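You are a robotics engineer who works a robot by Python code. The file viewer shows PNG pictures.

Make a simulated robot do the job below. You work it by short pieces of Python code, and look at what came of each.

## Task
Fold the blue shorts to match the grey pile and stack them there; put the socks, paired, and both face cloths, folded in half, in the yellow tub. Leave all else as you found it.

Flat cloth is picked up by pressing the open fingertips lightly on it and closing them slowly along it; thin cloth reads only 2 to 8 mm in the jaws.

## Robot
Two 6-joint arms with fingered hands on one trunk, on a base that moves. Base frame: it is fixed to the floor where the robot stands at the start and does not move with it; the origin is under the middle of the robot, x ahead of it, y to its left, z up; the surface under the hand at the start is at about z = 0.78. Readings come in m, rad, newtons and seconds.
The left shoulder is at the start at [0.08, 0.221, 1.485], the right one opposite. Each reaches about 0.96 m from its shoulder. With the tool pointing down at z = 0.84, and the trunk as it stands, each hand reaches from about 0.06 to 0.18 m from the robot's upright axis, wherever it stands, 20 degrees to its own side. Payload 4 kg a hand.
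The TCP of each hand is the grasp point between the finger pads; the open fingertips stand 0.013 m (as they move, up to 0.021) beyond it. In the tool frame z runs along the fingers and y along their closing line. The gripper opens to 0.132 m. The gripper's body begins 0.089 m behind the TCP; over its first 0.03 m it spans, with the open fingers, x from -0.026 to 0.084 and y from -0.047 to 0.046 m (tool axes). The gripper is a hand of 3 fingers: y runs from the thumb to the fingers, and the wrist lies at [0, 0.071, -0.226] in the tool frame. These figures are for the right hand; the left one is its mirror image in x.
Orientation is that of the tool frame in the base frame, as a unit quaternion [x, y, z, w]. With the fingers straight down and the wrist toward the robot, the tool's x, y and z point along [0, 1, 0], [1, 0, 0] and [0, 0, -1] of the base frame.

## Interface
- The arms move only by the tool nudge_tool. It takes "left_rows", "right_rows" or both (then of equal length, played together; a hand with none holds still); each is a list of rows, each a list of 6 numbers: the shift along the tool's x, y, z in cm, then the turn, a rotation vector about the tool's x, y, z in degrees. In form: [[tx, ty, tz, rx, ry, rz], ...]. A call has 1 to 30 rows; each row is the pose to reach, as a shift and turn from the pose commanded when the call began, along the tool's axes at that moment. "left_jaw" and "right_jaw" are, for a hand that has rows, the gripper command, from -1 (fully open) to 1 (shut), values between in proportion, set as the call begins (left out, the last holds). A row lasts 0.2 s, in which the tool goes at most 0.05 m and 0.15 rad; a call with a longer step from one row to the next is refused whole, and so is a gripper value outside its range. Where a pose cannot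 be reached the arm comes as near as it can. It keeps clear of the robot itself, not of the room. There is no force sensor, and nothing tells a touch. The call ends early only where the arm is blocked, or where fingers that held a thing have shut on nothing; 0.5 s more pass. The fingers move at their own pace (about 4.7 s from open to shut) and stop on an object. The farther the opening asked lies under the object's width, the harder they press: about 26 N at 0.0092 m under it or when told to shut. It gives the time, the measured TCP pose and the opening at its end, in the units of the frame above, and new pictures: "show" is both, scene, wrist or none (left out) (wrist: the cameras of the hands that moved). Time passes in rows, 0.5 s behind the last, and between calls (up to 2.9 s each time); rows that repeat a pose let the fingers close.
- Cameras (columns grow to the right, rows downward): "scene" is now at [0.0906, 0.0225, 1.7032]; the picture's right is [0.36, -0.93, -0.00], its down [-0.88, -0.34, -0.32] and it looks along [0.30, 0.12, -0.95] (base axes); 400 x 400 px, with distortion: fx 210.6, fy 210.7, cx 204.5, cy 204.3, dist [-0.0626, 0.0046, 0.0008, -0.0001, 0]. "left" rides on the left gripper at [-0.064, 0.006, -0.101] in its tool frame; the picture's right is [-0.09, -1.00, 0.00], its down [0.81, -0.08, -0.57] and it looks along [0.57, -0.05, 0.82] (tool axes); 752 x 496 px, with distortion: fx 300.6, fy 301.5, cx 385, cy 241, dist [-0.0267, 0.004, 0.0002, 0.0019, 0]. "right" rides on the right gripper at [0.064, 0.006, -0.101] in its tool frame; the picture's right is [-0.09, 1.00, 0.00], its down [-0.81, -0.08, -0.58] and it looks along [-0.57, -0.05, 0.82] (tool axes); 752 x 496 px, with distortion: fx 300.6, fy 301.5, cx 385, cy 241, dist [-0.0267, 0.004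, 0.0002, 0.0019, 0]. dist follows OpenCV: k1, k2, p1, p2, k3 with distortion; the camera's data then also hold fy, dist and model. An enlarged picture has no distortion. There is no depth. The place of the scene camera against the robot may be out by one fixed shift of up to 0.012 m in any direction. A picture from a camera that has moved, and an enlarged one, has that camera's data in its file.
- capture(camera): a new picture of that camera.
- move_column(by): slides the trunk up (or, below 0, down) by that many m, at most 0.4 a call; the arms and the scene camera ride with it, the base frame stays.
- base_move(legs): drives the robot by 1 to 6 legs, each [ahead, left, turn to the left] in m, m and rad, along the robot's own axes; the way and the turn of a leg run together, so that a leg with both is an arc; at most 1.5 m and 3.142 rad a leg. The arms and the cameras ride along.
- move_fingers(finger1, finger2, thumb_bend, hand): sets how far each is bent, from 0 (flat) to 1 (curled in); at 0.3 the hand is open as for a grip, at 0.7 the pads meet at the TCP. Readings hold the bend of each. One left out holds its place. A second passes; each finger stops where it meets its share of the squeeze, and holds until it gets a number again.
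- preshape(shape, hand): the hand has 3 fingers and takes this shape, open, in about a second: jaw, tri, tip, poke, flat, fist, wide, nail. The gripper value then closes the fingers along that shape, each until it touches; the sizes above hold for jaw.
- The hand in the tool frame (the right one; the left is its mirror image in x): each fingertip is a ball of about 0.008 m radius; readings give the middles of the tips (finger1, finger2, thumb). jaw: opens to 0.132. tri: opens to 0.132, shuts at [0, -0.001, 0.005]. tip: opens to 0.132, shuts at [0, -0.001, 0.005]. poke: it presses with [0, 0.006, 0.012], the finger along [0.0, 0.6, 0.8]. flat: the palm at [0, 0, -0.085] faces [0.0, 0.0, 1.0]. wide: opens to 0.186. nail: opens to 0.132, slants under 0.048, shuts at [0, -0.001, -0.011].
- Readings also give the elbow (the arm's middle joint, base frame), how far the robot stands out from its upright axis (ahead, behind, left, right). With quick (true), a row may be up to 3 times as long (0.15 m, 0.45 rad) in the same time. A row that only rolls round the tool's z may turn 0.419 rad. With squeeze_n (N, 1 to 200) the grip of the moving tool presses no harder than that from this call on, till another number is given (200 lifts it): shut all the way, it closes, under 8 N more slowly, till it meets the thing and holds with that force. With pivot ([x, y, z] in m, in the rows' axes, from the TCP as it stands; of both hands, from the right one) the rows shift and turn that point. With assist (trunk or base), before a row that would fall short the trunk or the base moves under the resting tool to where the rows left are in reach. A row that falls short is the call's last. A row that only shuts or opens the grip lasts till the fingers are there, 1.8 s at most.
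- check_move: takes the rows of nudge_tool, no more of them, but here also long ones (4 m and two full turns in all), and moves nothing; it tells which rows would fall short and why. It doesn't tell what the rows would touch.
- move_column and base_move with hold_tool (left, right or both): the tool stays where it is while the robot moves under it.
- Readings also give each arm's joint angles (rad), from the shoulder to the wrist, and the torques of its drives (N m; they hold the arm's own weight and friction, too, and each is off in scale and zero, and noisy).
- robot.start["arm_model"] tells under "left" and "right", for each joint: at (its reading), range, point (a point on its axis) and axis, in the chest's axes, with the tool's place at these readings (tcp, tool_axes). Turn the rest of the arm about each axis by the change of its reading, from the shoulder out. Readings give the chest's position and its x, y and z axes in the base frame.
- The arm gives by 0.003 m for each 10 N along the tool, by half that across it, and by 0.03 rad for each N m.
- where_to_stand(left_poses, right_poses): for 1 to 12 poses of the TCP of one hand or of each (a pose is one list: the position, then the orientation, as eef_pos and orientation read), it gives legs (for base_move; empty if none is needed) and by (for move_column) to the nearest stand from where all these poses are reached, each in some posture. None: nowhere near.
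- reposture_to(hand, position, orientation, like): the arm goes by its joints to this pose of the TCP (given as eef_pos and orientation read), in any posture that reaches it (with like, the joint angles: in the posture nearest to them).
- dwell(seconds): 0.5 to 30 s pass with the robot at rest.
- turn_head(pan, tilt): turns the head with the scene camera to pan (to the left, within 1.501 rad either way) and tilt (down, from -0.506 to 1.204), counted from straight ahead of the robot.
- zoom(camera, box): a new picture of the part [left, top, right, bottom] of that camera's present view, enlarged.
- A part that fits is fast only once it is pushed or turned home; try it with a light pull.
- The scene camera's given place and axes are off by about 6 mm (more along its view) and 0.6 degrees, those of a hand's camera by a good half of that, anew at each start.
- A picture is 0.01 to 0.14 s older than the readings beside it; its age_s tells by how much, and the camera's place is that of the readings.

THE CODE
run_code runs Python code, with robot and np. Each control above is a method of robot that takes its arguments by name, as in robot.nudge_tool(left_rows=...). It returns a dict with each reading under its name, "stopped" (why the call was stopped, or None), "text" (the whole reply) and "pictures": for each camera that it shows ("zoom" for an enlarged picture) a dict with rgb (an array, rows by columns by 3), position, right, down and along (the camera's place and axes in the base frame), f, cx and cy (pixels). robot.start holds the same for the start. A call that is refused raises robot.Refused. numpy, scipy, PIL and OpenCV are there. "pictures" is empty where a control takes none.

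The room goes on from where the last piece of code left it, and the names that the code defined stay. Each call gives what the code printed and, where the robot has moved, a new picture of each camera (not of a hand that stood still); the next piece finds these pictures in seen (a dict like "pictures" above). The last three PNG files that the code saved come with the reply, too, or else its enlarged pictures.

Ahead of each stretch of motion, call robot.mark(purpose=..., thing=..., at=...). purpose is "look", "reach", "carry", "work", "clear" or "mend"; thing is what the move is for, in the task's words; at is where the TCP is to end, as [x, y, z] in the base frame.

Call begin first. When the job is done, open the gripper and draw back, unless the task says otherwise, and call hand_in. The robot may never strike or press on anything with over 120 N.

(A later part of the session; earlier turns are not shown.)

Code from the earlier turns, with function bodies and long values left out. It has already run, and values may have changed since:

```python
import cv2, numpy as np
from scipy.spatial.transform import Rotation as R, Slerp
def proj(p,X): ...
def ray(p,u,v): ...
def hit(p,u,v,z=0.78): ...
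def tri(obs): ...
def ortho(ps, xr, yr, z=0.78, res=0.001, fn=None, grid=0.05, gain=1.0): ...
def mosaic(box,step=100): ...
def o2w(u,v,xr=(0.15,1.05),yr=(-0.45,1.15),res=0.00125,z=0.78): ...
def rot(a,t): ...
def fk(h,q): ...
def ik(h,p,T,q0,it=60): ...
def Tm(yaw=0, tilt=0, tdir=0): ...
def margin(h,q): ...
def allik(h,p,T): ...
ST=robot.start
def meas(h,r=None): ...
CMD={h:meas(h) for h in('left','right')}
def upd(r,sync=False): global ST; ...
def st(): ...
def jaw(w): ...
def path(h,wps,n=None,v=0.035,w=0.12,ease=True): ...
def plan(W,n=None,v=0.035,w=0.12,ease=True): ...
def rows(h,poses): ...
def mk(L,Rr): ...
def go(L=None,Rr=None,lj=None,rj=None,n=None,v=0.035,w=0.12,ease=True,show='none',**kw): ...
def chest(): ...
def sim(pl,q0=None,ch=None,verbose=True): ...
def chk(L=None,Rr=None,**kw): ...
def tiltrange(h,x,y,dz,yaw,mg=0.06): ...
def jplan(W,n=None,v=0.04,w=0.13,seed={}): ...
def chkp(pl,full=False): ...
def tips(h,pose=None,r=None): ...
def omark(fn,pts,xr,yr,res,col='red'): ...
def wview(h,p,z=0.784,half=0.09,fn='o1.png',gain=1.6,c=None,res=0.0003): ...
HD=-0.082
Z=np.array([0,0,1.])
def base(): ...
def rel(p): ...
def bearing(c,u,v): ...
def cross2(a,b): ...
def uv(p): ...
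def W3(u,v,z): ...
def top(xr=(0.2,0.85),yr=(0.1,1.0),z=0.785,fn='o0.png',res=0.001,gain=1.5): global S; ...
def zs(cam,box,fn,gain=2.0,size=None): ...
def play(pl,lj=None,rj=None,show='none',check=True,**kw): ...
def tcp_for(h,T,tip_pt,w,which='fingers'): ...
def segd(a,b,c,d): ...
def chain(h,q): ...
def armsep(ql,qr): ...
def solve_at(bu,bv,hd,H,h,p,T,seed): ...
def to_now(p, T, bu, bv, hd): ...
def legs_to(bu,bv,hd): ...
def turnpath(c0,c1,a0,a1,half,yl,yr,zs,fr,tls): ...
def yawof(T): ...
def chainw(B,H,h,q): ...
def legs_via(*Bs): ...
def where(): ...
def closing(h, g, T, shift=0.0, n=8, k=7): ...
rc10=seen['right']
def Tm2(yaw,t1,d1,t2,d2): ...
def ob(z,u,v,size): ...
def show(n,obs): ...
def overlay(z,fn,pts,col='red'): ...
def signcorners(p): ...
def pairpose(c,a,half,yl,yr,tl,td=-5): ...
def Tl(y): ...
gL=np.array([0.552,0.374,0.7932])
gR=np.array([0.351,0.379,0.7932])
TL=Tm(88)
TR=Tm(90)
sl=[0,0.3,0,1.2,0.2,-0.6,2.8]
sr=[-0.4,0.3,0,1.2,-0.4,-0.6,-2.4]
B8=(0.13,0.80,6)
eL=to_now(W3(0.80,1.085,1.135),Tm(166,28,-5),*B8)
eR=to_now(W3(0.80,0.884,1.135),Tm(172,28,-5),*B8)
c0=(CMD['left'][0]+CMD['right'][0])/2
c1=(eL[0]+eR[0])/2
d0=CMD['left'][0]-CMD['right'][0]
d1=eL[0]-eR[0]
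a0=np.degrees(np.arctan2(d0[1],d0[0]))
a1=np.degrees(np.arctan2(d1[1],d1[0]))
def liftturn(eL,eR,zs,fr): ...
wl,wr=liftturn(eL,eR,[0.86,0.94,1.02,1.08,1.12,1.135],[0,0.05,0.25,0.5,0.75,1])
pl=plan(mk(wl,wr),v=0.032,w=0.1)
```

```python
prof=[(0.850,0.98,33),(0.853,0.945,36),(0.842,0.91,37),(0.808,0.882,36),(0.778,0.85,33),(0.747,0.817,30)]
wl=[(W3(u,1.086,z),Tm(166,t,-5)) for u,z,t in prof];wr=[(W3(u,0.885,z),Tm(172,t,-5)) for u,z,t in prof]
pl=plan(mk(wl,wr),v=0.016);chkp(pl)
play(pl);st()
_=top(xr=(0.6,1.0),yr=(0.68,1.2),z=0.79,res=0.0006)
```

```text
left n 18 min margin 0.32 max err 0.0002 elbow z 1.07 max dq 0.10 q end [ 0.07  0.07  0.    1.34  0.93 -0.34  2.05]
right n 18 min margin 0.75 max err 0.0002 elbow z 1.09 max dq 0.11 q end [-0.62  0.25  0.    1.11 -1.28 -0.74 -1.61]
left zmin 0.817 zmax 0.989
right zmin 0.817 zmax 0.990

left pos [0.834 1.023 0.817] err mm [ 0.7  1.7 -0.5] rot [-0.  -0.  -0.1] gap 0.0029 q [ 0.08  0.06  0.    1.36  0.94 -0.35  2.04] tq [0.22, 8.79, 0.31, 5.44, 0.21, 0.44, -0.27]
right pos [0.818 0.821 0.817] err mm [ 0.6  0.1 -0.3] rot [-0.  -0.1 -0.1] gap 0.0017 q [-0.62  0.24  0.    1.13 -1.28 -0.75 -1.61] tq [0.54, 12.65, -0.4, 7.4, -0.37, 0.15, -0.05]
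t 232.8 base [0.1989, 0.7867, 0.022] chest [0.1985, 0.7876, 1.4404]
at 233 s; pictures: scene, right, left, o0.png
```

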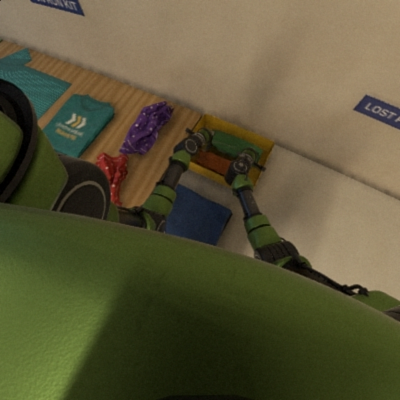

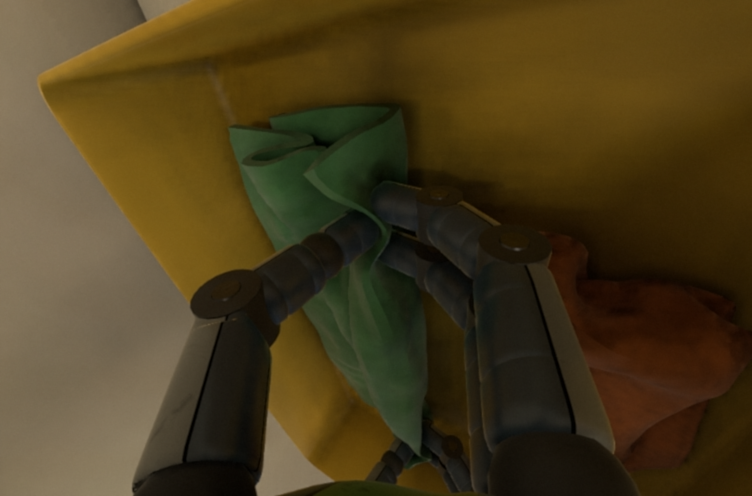

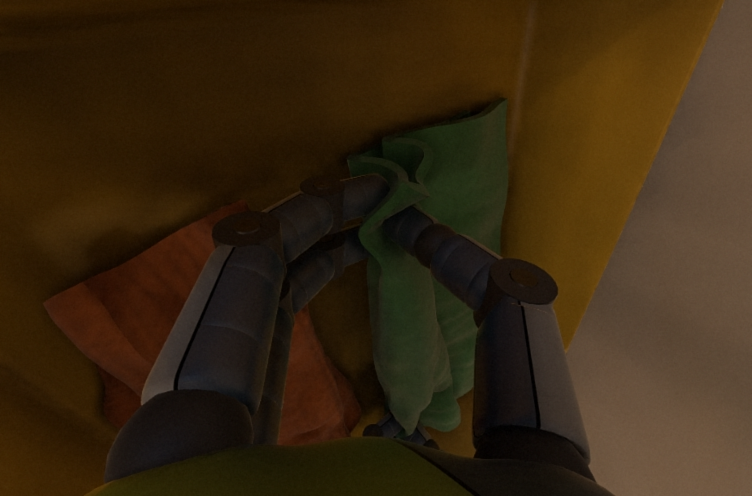

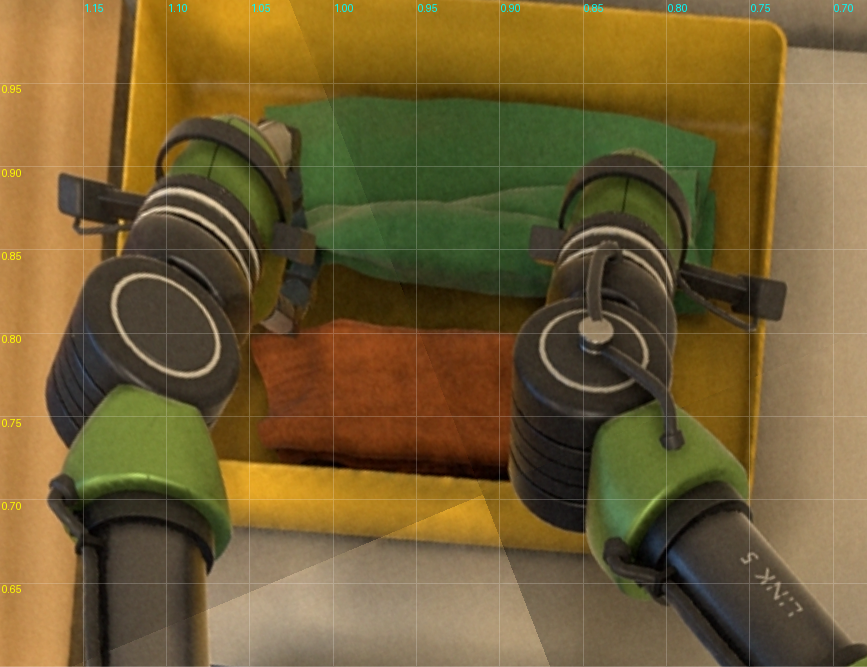

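```python
go([(W3(0.727,1.086,0.816),Tm(166,22,-5))],[(W3(0.727,0.885,0.816),Tm(172,22,-5))],n=4)
robot.mark(purpose='clear',thing='green face cloth',at=list(W3(0.725,1.086,0.83)))
go([(W3(0.725,1.086,0.826),Tm(166,10,-5))],[(W3(0.725,0.885,0.826),Tm(172,10,-5))],lj=jaw(0.05),rj=jaw(0.05),n=8);st()
_=top(xr=(0.6,1.0),yr=(0.68,1.2),z=0.79,res=0.0006)
```

```text
left pos [0.812 1.024 0.825] err mm [ 0.5  1.4 -0.6] rot [ 0.2 -0.2 -0.2] gap 0.0502 q [ 0.05  0.14  0.    1.42  0.34 -0.74  2.66] tq [-0.22, 9.82, 1.08, 4.81, 0.14, 0.53, -0.19]
right pos [0.796 0.823 0.825] err mm [ 0.7  0.7 -0.6] rot [-0.2 -0.1  0.2] gap 0.0505 q [-0.56  0.3   0.    1.22 -0.69 -0.91 -2.15] tq [0.4, 13.25, -0.44, 6.39, -0.18, 0.54, -0.07]
t 236.3 base [0.1989, 0.7867, 0.022] chest [0.1988, 0.7876, 1.4404]
at 236 s; pictures: scene, right, left, o0.png
```

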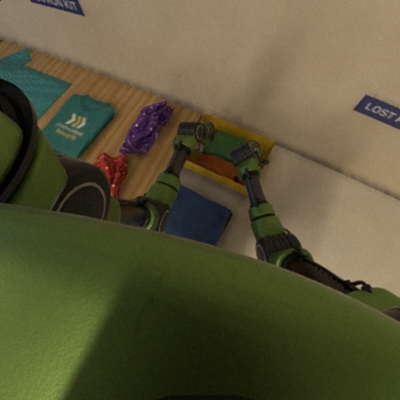

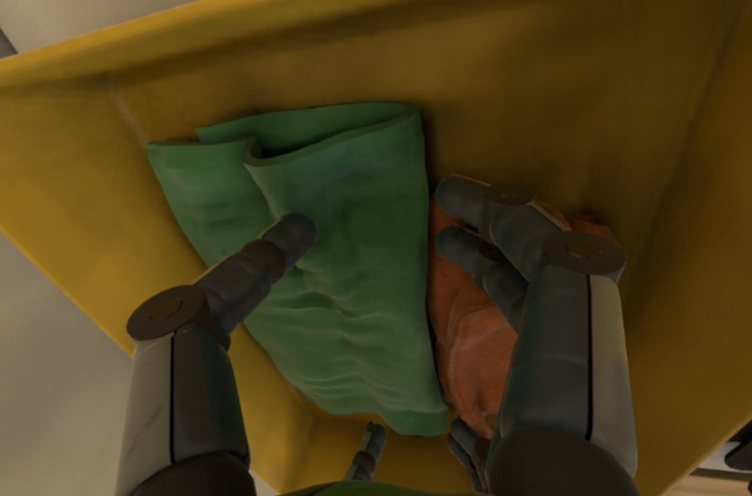

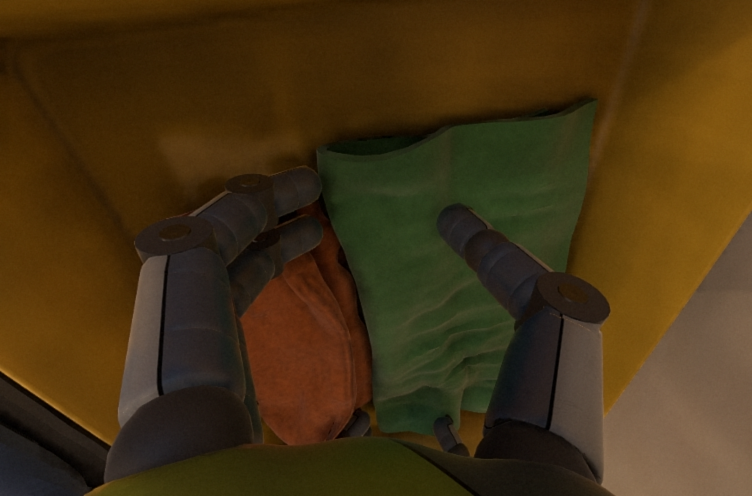

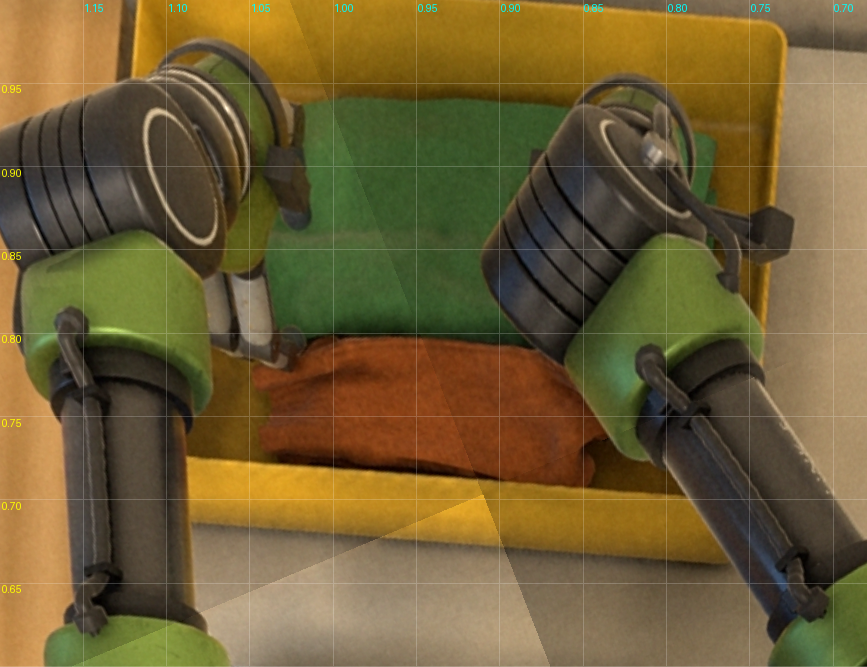

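```python
B9=(0.14,0.075,0)
sl=[-0.4,0.5,0,1.0,0.6,-1.2,1.5];sr=[-0.1,0.6,0,0.8,-0.6,-1.0,-1.8]
for H in(1.42,1.39):
    for yl in(55,70):
        ql,el=solve_at(*B9,H,'left',[0.805,-0.125,0.794],Tm(yl),sl);qr,er=solve_at(*B9,H,'right',[0.85,-0.29,0.794],Tm(122),sr)
        print(H,yl,'e %.3f %.3f m %.2f %.2f sep %.3f'%(el,er,margin('left',ql),margin('right',qr),armsep(ql,qr)),ql.round(2),qr.round(2))
```

```text
1.42 55 e 0.083 0.015 m 0.17 0.03 sep 0.165 [-0.44  0.94  0.    0.2   0.71 -1.23  1.21] [ 0.03  0.96  0.    0.06 -0.83 -0.73 -1.7 ]
1.42 70 e 0.070 0.015 m 0.17 0.03 sep 0.163 [-0.44  0.93  0.    0.2   0.76 -1.08  1.39] [ 0.03  0.96  0.    0.06 -0.83 -0.73 -1.7 ]
1.39 55 e 0.070 0.000 m 0.17 0.38 sep 0.158 [-0.44  0.98  0.    0.2   0.71 -1.27  1.23] [ 0.03  0.83  0.    0.42 -0.7  -0.9  -1.89]
1.39 70 e 0.057 0.000 m 0.17 0.38 sep 0.156 [-0.44  0.97  0.    0.2   0.76 -1.12  1.42] [ 0.03  0.83  0.    0.42 -0.7  -0.9  -1.89]
at 236 s; pictures: none, as the robot has not moved
```

```python
b10=np.array([0.0349,0.1192,0]);R10=rot([0,0,1],-0.821)
for z in(0.15,0.2,0.25): print(z,'col',R10.T@(hit(rc10,580,84,z)-b10),'corner',R10.T@(hit(rc10,478,160,z)-b10),'front',R10.T@(hit(rc10,430,70,z)-b10),'side',R10.T@(hit(rc10,600,115,z)-b10))
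for B in[(0.19,0.075,-8),(0.20,0.08,-12),(0.20,0.07,-5)]:
  for H in(1.39,1.35):
    for yl in(70,90):
        ql,el=solve_at(*B,H,'left',[0.805,-0.125,0.794],Tm(yl),sl);qr,er=solve_at(*B,H,'right',[0.85,-0.29,0.794],Tm(122),sr)
        print(B,H,yl,'e %.3f %.3f m %.2f %.2f sep %.3f'%(el,er,margin('left',ql),margin('right',qr),armsep(ql,qr)),ql.round(2),qr.round(2))
```

```text
0.15 col [-0.101  0.179  0.15 ] corner [0.201 0.251 0.15 ] front [ 0.233 -0.034  0.15 ] side [-0.139  0.286  0.15 ]
0.2 col [-0.079  0.159  0.2  ] corner [0.206 0.228 0.2  ] front [ 0.237 -0.041  0.2  ] side [-0.114  0.26   0.2  ]
0.25 col [-0.056  0.14   0.25 ] corner [0.212 0.204 0.25 ] front [ 0.24  -0.049  0.25 ] side [-0.089  0.235  0.25 ]
(0.19, 0.075, -8) 1.39 70 e 0.000 0.000 m 0.57 0.64 sep 0.140 [-0.33  0.73  0.    0.61  0.72 -1.26  1.57] [-0.13  0.69  0.    0.68 -0.65 -1.   -1.97]
(0.19, 0.075, -8) 1.39 90 e 0.000 0.000 m 0.79 0.64 sep 0.142 [-0.35  0.61  0.    0.82  0.65 -1.1   1.94] [-0.13  0.69  0.    0.68 -0.65 -1.   -1.97]
(0.19, 0.075, -8) 1.35 70 e 0.000 0.000 m 0.62 0.85 sep 0.140 [-0.33  0.67  0.    0.83  0.7  -1.39  1.68] [-0.13  0.64  0.    0.88 -0.6  -1.13 -2.07]
(0.19, 0.075, -8) 1.35 90 e 0.000 0.000 m 0.79 0.85 sep 0.142 [-0.35  0.58  0.    0.99  0.62 -1.22  2.03] [-0.13  0.64  0.    0.88 -0.6  -1.13 -2.07]
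(0.2, 0.08, -12) 1.39 70 e 0.000 0.000 m 0.68 0.58 sep 0.140 [-0.28  0.61  0.    0.82  0.71 -1.32  1.65] [-0.19  0.72  0.    0.61 -0.66 -0.98 -1.95]
(0.2, 0.08, -12) 1.39 90 e 0.000 0.000 m 0.86 0.58 sep 0.142 [-0.29  0.51  0.    0.98  0.63 -1.15  1.99] [-0.19  0.72  0.    0.61 -0.66 -0.98 -1.95]
(0.2, 0.08, -12) 1.35 70 e 0.000 0.000 m 0.58 0.80 sep 0.140 [-0.28  0.58  0.    0.99  0.69 -1.43  1.74] [-0.19  0.67  0.    0.83 -0.6  -1.11 -2.06]
(0.2, 0.08, -12) 1.35 90 e 0.000 0.000 m 0.76 0.80 sep 0.142 [-0.29  0.5   0.    1.12  0.6  -1.25  2.07] [-0.19  0.67  0.    0.83 -0.6  -1.11 -2.06]
(0.2, 0.07, -5) 1.39 70 e 0.000 0.000 m 0.56 0.83 sep 0.140 [-0.38  0.73  0.    0.6   0.73 -1.26  1.57] [-0.08  0.58  0.    0.87 -0.62 -1.07 -2.02]
(0.2, 0.07, -5) 1.39 90 e 0.000 0.000 m 0.78 0.83 sep 0.142 [-0.4   0.61  0.    0.81  0.65 -1.1   1.93] [-0.08  0.58  0.    0.87 -0.62 -1.07 -2.02]
(0.2, 0.07, -5) 1.35 70 e 0.000 0.000 m 0.62 0.82 sep 0.140 [-0.38  0.67  0.    0.82  0.7  -1.39  1.68] [-0.08  0.56  0.    1.03 -0.59 -1.18 -2.11]
(0.2, 0.07, -5) 1.35 90 e 0.000 0.000 m 0.79 0.82 sep 0.141 [-0.4   0.58  0.    0.99  0.62 -1.22  2.02] [-0.08  0.56  0.    1.03 -0.59 -1.18 -2.11]
at 236 s; pictures: none, as the robot has not moved
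```

```python
B9=(0.20,0.08,-10)
hl=to_now(np.array([0.795,-0.085,0.95]),Tm(78,8,-20),*B9);hr=to_now(np.array([0.825,-0.25,0.95]),Tm(122,5,0),*B9);print(uv(hl[0]),uv(hr[0]))
pl=plan(mk([(CMD['left'][0]+0.085*Z,Tm(162,10,-5)),hl],[(CMD['right'][0]+0.085*Z,Tm(170,10,-5)),hr]),v=0.04);chkp(pl)
robot.mark(purpose='reach',thing='pink face cloth',at=[0.805,-0.125,0.794])
play(pl,lj=jaw(0.054),rj=jaw(0.054))
_=top(xr=(0.6,1.0),yr=(0.68,1.2),z=0.79,res=0.0006,fn='o3.png')
r=upd(robot.base_move(legs=legs_via(B9)),True);where()
r=upd(robot.move_column(by=-0.06),True);where();st()
wview('left',robot.capture(camera='left')['pictures']['left'],z=0.786,half=0.12,gain=2.6,res=0.0004,c=np.array([0.8,-0.14,0]));wview('right',robot.capture(camera='right')['pictures']['right'],z=0.786,half=0.12,fn='o2.png',res=0.0004,gain=1.8,c=np.array([0.83,-0.27,0]))
```

```text
[0.737 0.869] [0.824 0.726]
left n 14 min margin 0.33 max err 0.0000 elbow z 1.08 max dq 0.13 q end [-0.28  0.4   0.    1.47  0.63 -1.49  1.91]
right n 14 min margin 0.66 max err 0.0002 elbow z 1.09 max dq 0.13 q end [-0.22  0.47  0.    1.34 -0.58 -1.34 -2.14]
left zmin 0.845 zmax 0.950
right zmin 0.845 zmax 0.950

base [0.194 0.083] -9.8 H 1.4404 L [ 0.798 -0.018] 0.949 R [ 0.842 -0.181] 0.95
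base [0.194 0.083] -9.8 H 1.3806 L [ 0.798 -0.02 ] 0.89 R [ 0.841 -0.182] 0.89
left pos [ 0.794 -0.086  0.889] err mm [0. 0. 0.] rot [0. 0. 0.] gap 0.0536 q [-0.28  0.39  0.    1.49  0.63 -1.5   1.92] tq [-0.14, 13.12, 0.68, 4.71, 0.27, 0.44, -0.23]
right pos [ 0.824 -0.251  0.89 ] err mm [0. 0. 0.] rot [0. 0. 0.] gap 0.054 q [-0.22  0.46  0.    1.37 -0.57 -1.34 -2.15] tq [-0.13, 16.51, -0.31, 7.16, -0.11, 0.54, -0.15]
t 245.2 base [0.2005, 0.0665, -0.253] chest [0.2062, 0.0657, 1.3806]
at 245 s; pictures: scene, right, left, o3.png, o1.png, o2.png
```

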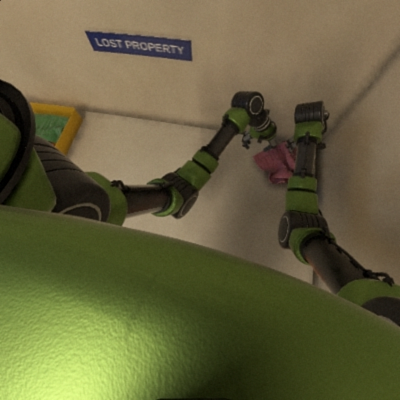

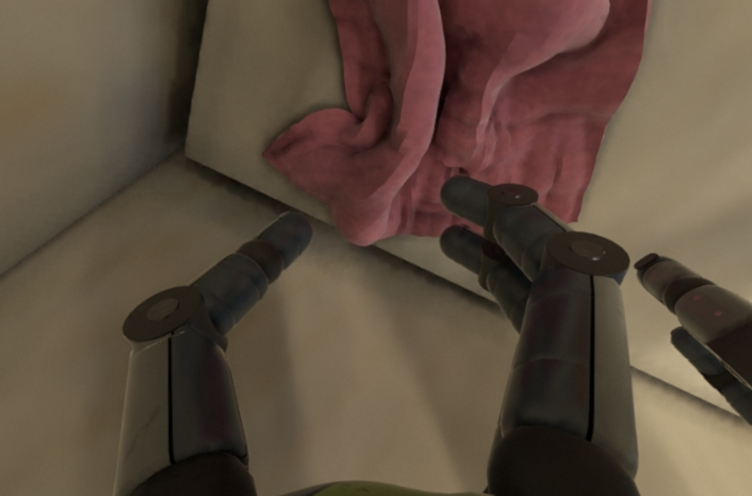

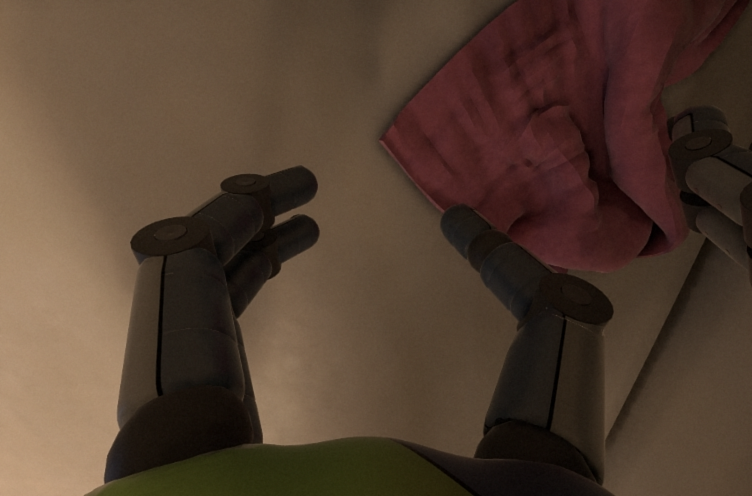

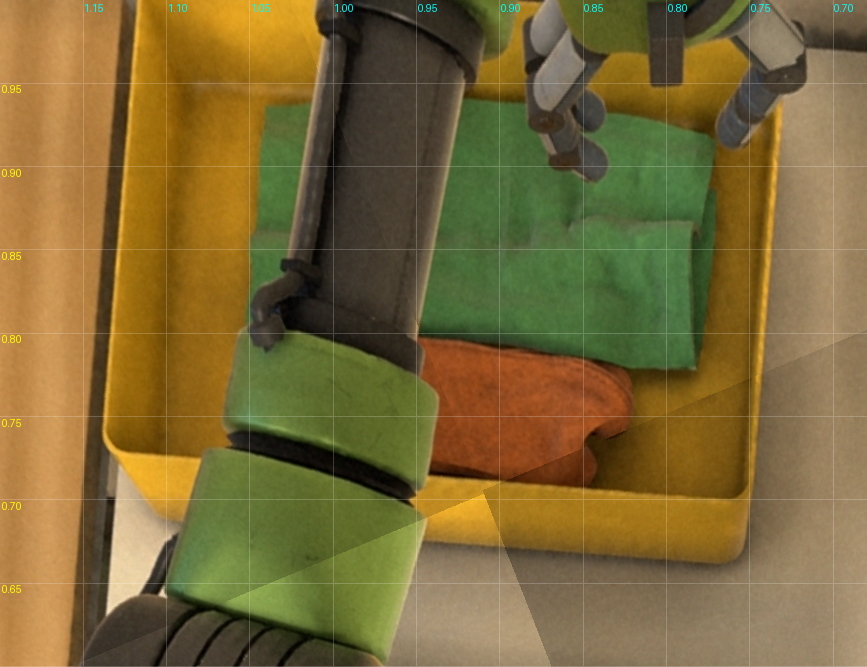

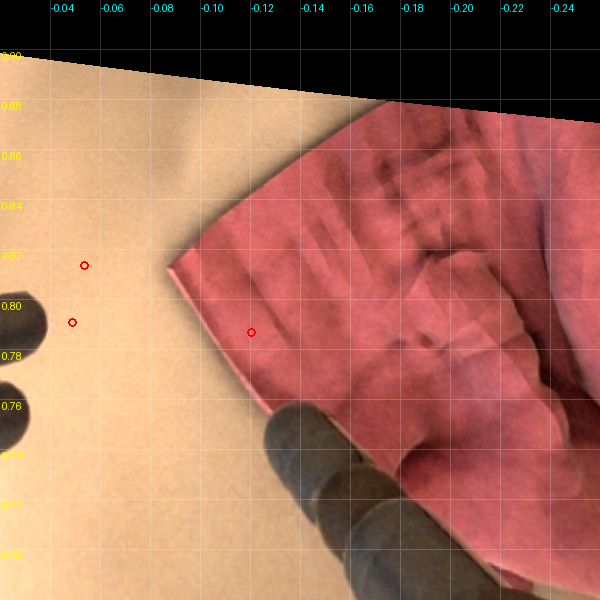

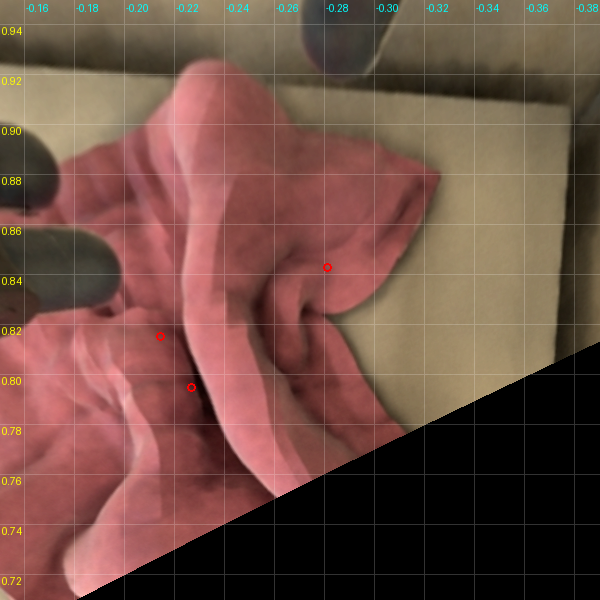

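```python
TL=Tm(80);gL=np.array([0.805,-0.141,0.7930]);TR=Tm(112,6,22);gR=np.array([0.862,-0.284,0.7935])
pl=plan(mk([(gL+0.04*Z+[0,0.008,0],TL),(gL,TL)],[(gR+0.04*Z+[-0.006,0,0],TR),(gR,TR)]),v=0.017);chkp(pl)
play(pl,lj=jaw(0.053),rj=jaw(0.05));st()
pl={'left':closing('left',gL,TL,0.010,11,9),'right':closing('right',gR,TR,-0.010,11,9)}
play(pl,lj=1,rj=1);st();print(ST['left_fingertips'],ST['right_fingertips'])
```

```text
left n 9 min margin 0.53 max err 0.0001 elbow z 1.05 max dq 0.10 q end [-0.34  0.62  0.    0.82  0.68 -1.2   1.83]
right n 9 min margin 0.68 max err 0.0002 elbow z 1.07 max dq 0.08 q end [-0.16  0.67  0.    0.73 -0.66 -1.06 -1.79]
left zmin 0.793 zmax 0.886
right zmin 0.794 zmax 0.886

left pos [ 0.805 -0.141  0.797] err mm [ 0.5 -0.2  3.7] rot [ 0.1 -0.4 -0.2] gap 0.0538 q [-0.35  0.61  0.    0.86  0.67 -1.22  1.84] tq [-0.7, 11.64, 0.31, 2.67, 0.09, 0.12, -0.21]
right pos [ 0.863 -0.284  0.796] err mm [ 0.6 -0.1  2.8] rot [0.1 0.1 0.1] gap 0.0496 q [-0.16  0.66  0.    0.77 -0.65 -1.08 -1.81] tq [0.36, 16.47, -0.91, 5.55, 0.19, 0.44, 0.02]
t 247.6 base [0.2005, 0.0665, -0.253] chest [0.2046, 0.0662, 1.381]
left pos [ 0.805 -0.151  0.797] err mm [1.3 0.2 4.5] rot [ 0.1 -0.5 -0.2] gap 0.0021 q [-0.36  0.63  0.    0.83  0.67 -1.2   1.84] tq [-1.24, 11.28, 0.83, 1.99, 0.12, 0.28, -0.27]
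right pos [ 0.86  -0.274  0.796] err mm [1.3 0.6 2.5] rot [0.1 0.1 0.1] gap 0.0 q [-0.17  0.64  0.    0.8  -0.65 -1.09 -1.8 ] tq [1.03, 14.77, -0.75, 4.63, -0.01, 0.32, -0.1]
t 250.5 base [0.2005, 0.0666, -0.253] chest [0.2043, 0.0668, 1.3808]
[[-0.0121, 0.0069, 0.0063], [0.012, 0.0069, 0.0049], [0.0002, -0.0137, 0.0041]] [[0.0121, 0.0082, 0.0053], [-0.0116, 0.0069, 0.0055], [-0.0001, -0.0079, 0.0044]]
at 250 s; pictures: scene, right, left
```

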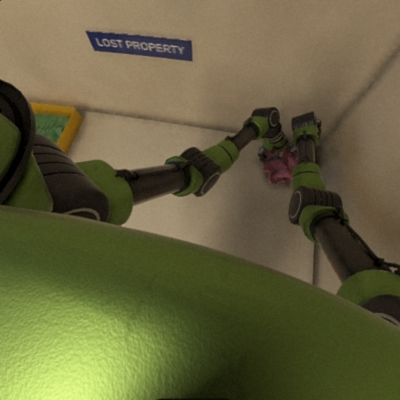

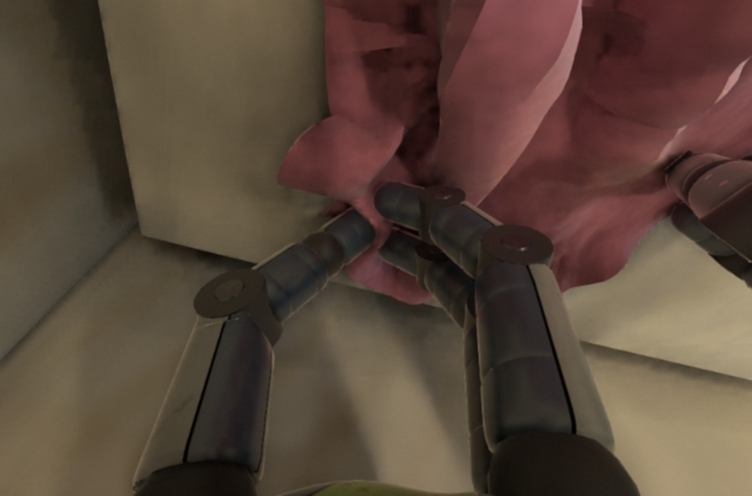

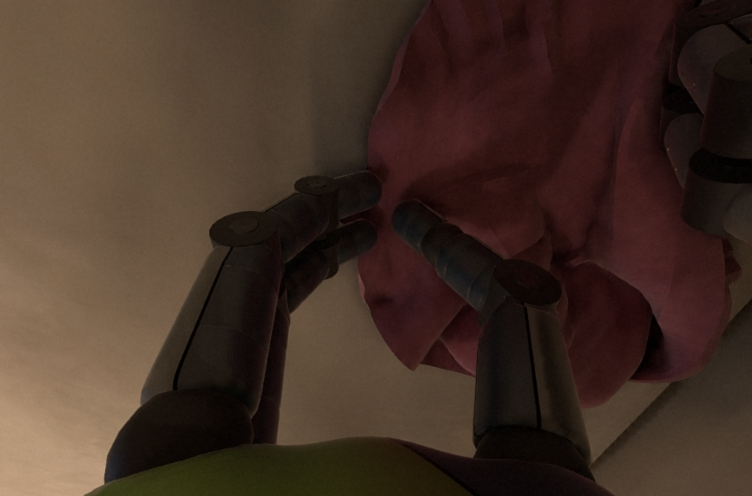

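```python
zs('left',[280,100,520,300],'z1.png',4.5,1000);zs('right',[250,100,490,310],'z2.png',2.4,1000)
```

```text
at 250 s; pictures: z1.png, z2.png
```

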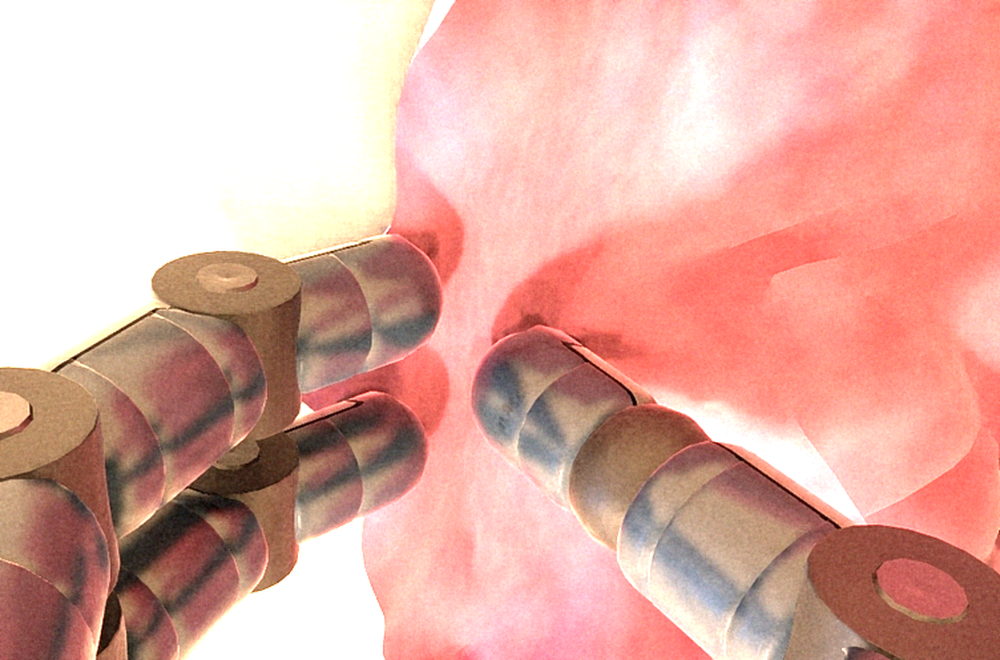

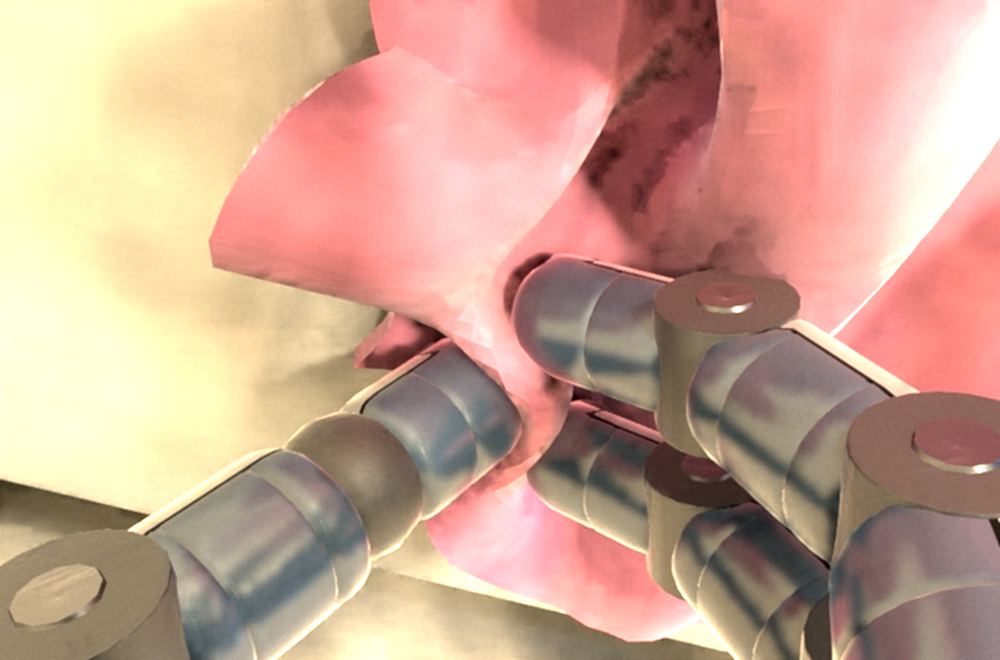

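```python
robot.mark(purpose='work',thing='pink face cloth',at=list(W3(0.35,0.45,1.09)))
pL=CMD['left'][0].copy();pR=CMD['right'][0].copy()
zz=[0.002,0.004,0.006,0.009,0.015,0.025,0.033]
play({'left':[(pL+z*Z,TL) for z in zz],'right':[(pR+z*Z+[-z*0.3,0,0],TR) for z in zz]});st();print(ST['left_fingertips'],ST['right_fingertips'])
```

```text
left pos [ 0.803 -0.149  0.826] err mm [-0.3  1.5 -0.3] rot [ 0.2 -0.1 -0.2] gap 0.0 q [-0.36  0.6   0.    0.97  0.65 -1.29  1.92] tq [-0.3, 15.26, 1.06, 4.79, 0.23, 0.22, -0.15]
right pos [ 0.849 -0.274  0.826] err mm [ 0.1  0.4 -0.4] rot [0.2 0.2 0.1] gap 0.0 q [-0.17  0.57  0.    1.02 -0.61 -1.21 -1.9 ] tq [0.24, 18.53, -0.59, 7.14, -0.18, 0.49, -0.04]
t 253.4 base [0.2005, 0.0665, -0.253] chest [0.2064, 0.0654, 1.3808]
[[-0.0121, 0.0006, 0.0047], [0.0124, 0.0, 0.0043], [0.0005, -0.0071, 0.0009]] [[0.0121, 0.0075, 0.0043], [-0.0116, 0.0069, 0.0055], [0.0, -0.0064, 0.0042]]
at 253 s; pictures: scene, right, left
```

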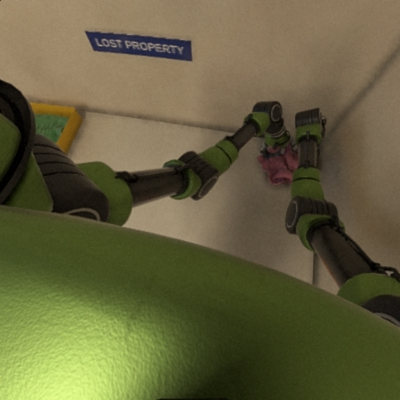

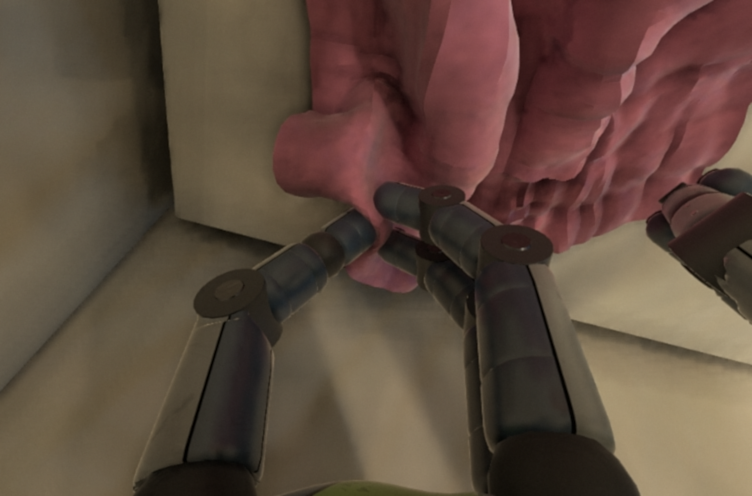

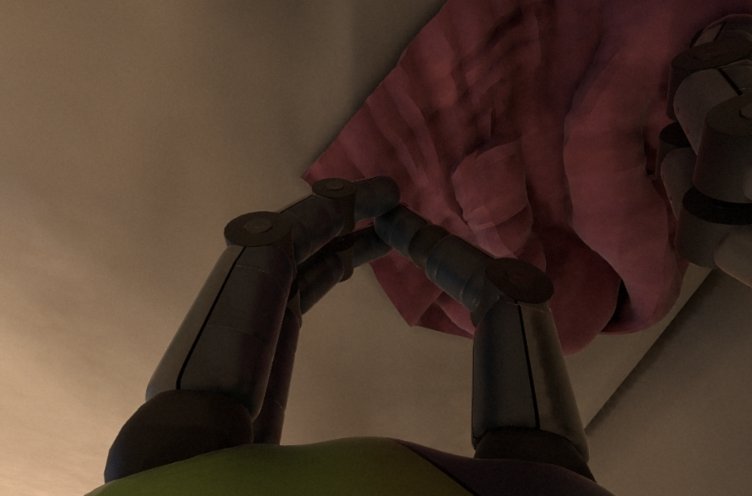

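```python
robot.mark(purpose='mend',thing='pink face cloth',at=list(W3(0.45,0.36,1.17)))
go([(CMD['left'][0]+[-0.05,0.07,0.04],Tm(100,5,-20))],[(CMD['right'][0]+[-0.03,0.025,0.04],TR)],lj=jaw(0.06),v=0.03)
r=upd(robot.move_column(by=0.204),True);where()
B6=(-0.02,0.42,0)
eR=to_now(W3(0.46,0.36,1.18),Tm(130,22,-5),*B6);eL=to_now(W3(0.44,0.56,1.0),Tm(160,45,-95),*B6);print(uv(eR[0]),uv(eL[0]))
pl=jplan({'left':[eL],'right':[(np.array([0.76,-0.17,1.16]),Tm(115,18,-10)),eR]});chkp(pl)
print(min(armsep(*[sim({h:pl[h][:i]},verbose=False)[h] for h in('left','right')]) for i in range(1,len(pl['left'])+1,2)))
```

```text
base [0.194 0.083] -9.8 H 1.5841 L [ 0.757 -0.017] 1.068 R [ 0.835 -0.181] 1.069
[ 0.657 -0.058] [0.671 0.142]
left n 11 min margin 0.44 max err 0.0001 elbow z 1.21 max dq 0.07 q end [ 0.3  -0.14  0.    1.64  1.12 -1.13  2.57]
right n 11 min margin 0.36 max err 0.0002 elbow z 1.21 max dq 0.12 q end [-0.67  0.    0.    2.16 -0.92 -1.65 -1.92]
left zmin 1.000 zmax 1.061
right zmin 1.079 zmax 1.180

0.16490285234913685
at 258 s; pictures: scene, right, left
```

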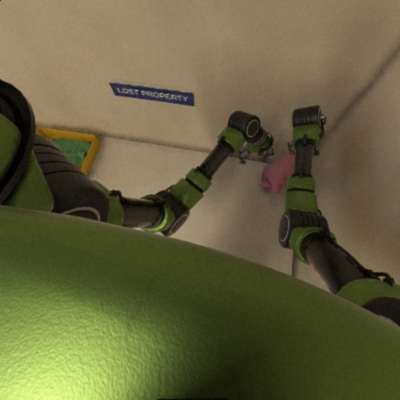

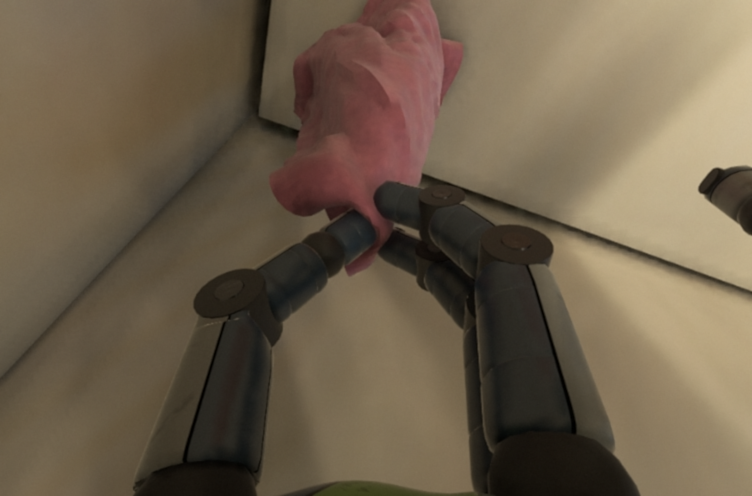

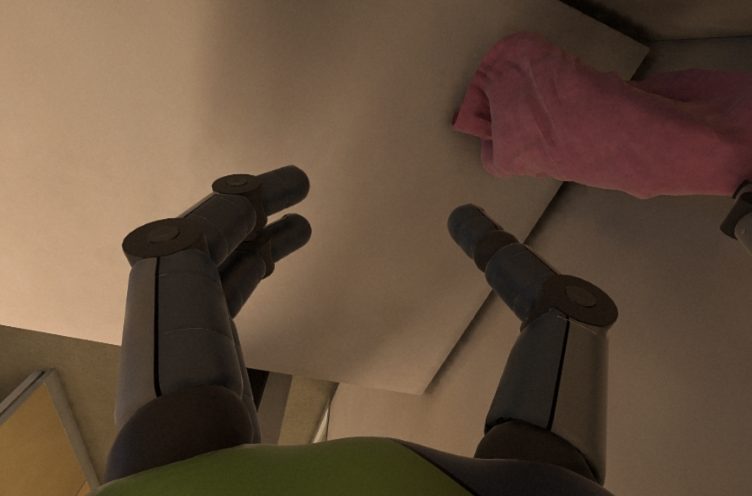

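```python
play(pl)
r=upd(robot.base_move(legs=legs_via(B6)),True);where();st()
zl=zs('left',[200,0,752,364],'z1.png',2.8,1100);zsc=zs('scene',[195,160,285,250],'z3.png',2.2,900)
```

```text
base [-0.019  0.419] -0.5 H 1.584 L [0.439 0.564] 1.002 R [0.459 0.365] 1.18
left pos [0.484 0.526 1.002] err mm [0. 0. 0.] rot [0. 0. 0.] gap 0.0599 q [ 0.29 -0.15  0.    1.66  1.11 -1.12  2.57] tq [-0.39, 5.99, 0.8, 4.92, 0.73, 0.2, 0.04]
right pos [0.487 0.326 1.18 ] err mm [0. 0. 0.] rot [0. 0. 0.] gap 0.0 q [-0.68 -0.    0.    2.17 -0.94 -1.65 -1.92] tq [1.15, 7.74, 0.16, 6.53, -0.29, 0.8, -0.05]
t 267.1 base [0.0151, 0.4195, -0.09] chest [0.0176, 0.4245, 1.584]
at 268 s; pictures: scene, right, left, z1.png, z3.png
```

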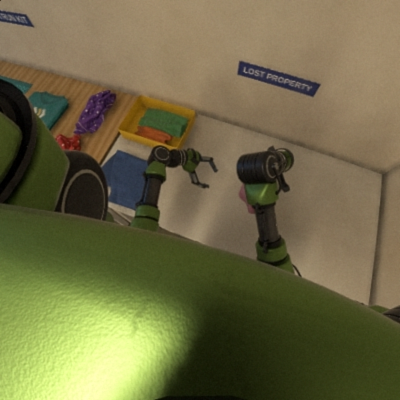

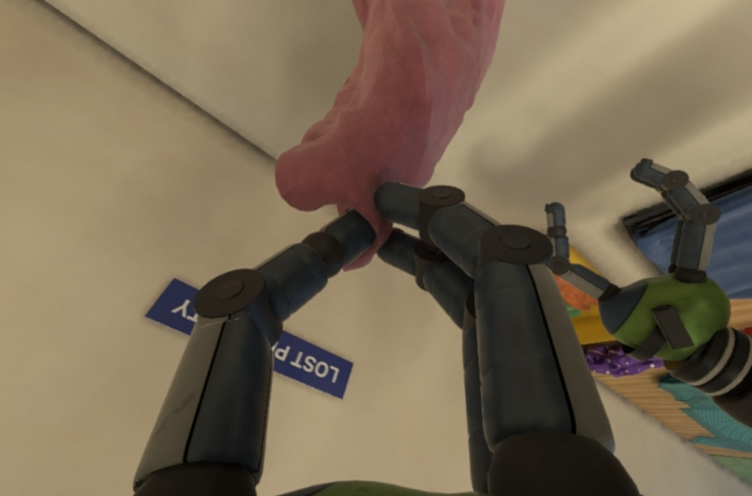

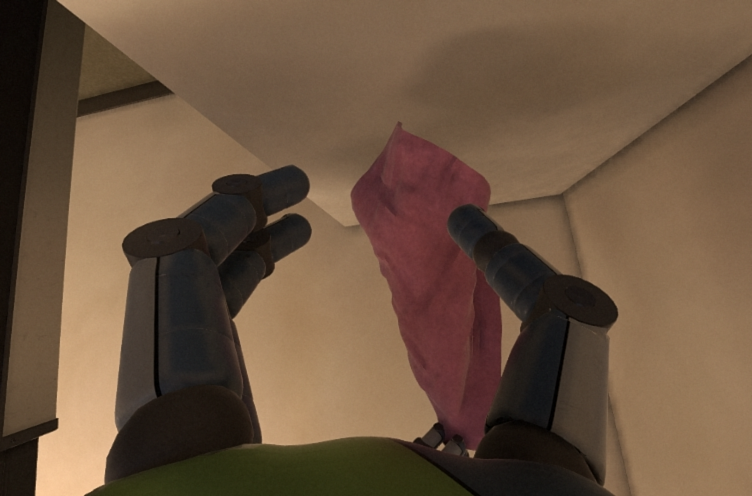

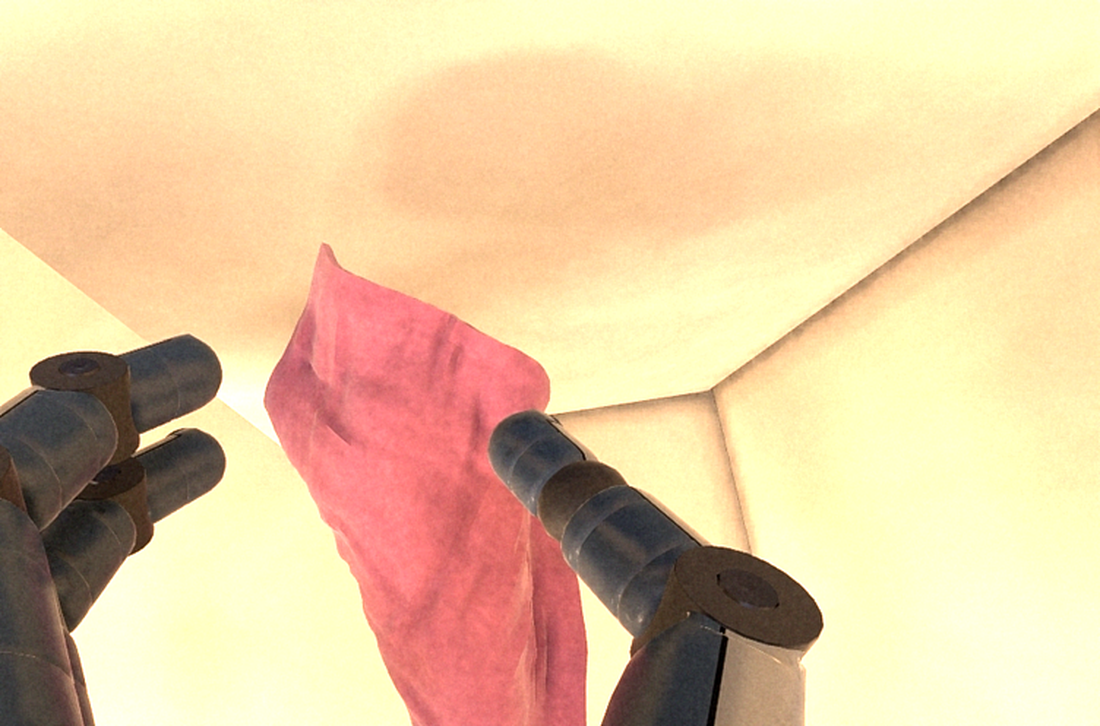

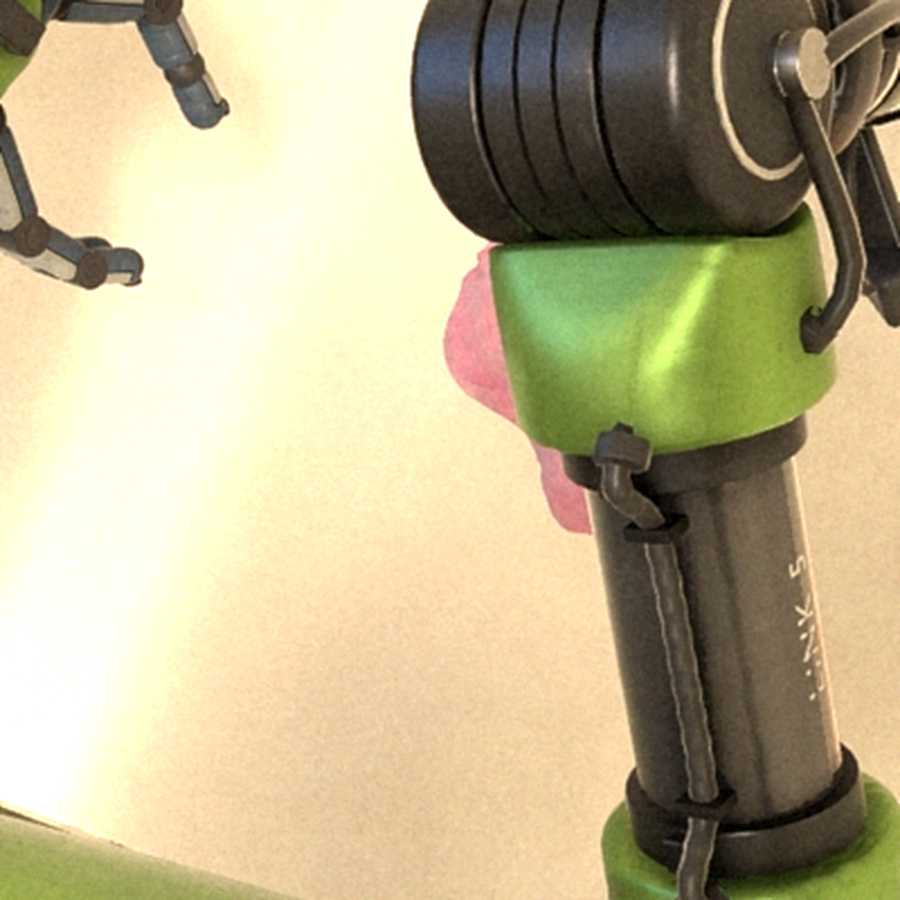

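```python
Bn=(*uv(base()[0]),np.degrees(ST['robot x, y, heading'][2]-HD))
for u_ in(0.52,0.58):
  for yw in(60,40,20):
    s=''
    for tl in(40,50,60,70):
        q,e=solve_at(*Bn,1.584,'right',W3(u_,0.42,1.18),Tm(yw,tl,15),ST['right_joint angles']);s+=' | %d e%.3f m%.2f'%(tl,e,margin('right',q))
    print(u_,yw,s)
for p in([0.38,0.52,0.98],[0.50,0.47,0.94]):
  for tl in(50,70):
    q,e=solve_at(*Bn,1.584,'left',W3(*p),Tm(75,tl,-15),ST['left_joint angles']);print(p,tl,round(e,3),q.round(2))
```

```text
0.52 60  | 40 e0.019 m0.00 | 50 e0.000 m0.13 | 60 e0.000 m0.33 | 70 e0.000 m0.51
0.52 40  | 40 e0.063 m0.00 | 50 e0.000 m0.03 | 60 e0.000 m0.25 | 70 e0.000 m0.48
0.52 20  | 40 e0.078 m0.00 | 50 e0.000 m0.01 | 60 e0.000 m0.23 | 70 e0.000 m0.46
0.58 60  | 40 e0.000 m0.03 | 50 e0.000 m0.20 | 60 e0.000 m0.39 | 70 e0.000 m0.60
0.58 40  | 40 e0.032 m0.00 | 50 e0.000 m0.09 | 60 e0.000 m0.30 | 70 e0.000 m0.53
0.58 20  | 40 e0.050 m0.00 | 50 e0.000 m0.06 | 60 e0.000 m0.27 | 70 e0.000 m0.51
[0.38, 0.52, 0.98] 50 0.0 [-0.1  -0.53  0.    1.87  1.1  -0.87  0.62]
[0.38, 0.52, 0.98] 70 0.0 [-0.08 -0.55  0.    1.65  1.66 -0.79 -0.16]
[0.5, 0.47, 0.94] 50 0.0 [-0.23 -0.18  0.    1.49  1.09 -0.76  0.67]
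[0.5, 0.47, 0.94] 70 0.0 [-0.24 -0.19  0.    1.27  1.77 -0.65 -0.22]
at 268 s; pictures: none, as the robot has not moved
```

```python
pl=jplan({'left':[(W3(0.38,0.56,0.99),Tm(70,55,-25))],'right':[(W3(0.56,0.42,1.185),Tm(35,55,15))]},w=0.12);chkp(pl)
robot.mark(purpose='reach',thing='pink face cloth',at=list(W3(0.52,0.47,0.94)))
play(pl,lj=jaw(0.045));st()
r=upd(robot.dwell(seconds=0.8))
zl=zs('left',[180,100,752,478],'z1.png',2.8,1100);zsc=zs('scene',[195,140,285,230],'z3.png',2.2,900)
```

```text
left n 19 min margin 0.48 max err 0.0001 elbow z 1.21 max dq 0.13 q end [ 0.28 -0.5   0.    1.82  1.21 -1.32  0.31]
right n 19 min margin 0.15 max err 0.0002 elbow z 1.21 max dq 0.10 q end [-0.5   0.15  0.    1.98 -0.27 -1.86 -0.2 ]
left zmin 0.951 zmax 0.998
right zmin 1.175 zmax 1.186

left pos [0.425 0.526 0.99 ] err mm [ 0.6 -1.4  0. ] rot [0.1 0.3 0. ] gap 0.0448 q [ 0.28 -0.51  0.    1.83  1.21 -1.32  0.31] tq [-0.71, -0.77, 0.52, 4.61, 0.67, -0.05, -0.42]
right pos [0.594 0.371 1.185] err mm [ 1.2 -1.7 -0.3] rot [ 0.1 -0.   0.1] gap 0.0 q [-0.5   0.14  0.    1.99 -0.27 -1.87 -0.21] tq [0.66, 10.99, -0.76, 7.92, 0.17, 0.53, 0.03]
t 275.4 base [0.0152, 0.4194, -0.09] chest [0.0185, 0.4228, 1.584]
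at 277 s; pictures: scene, right, left, z1.png, z3.png
```

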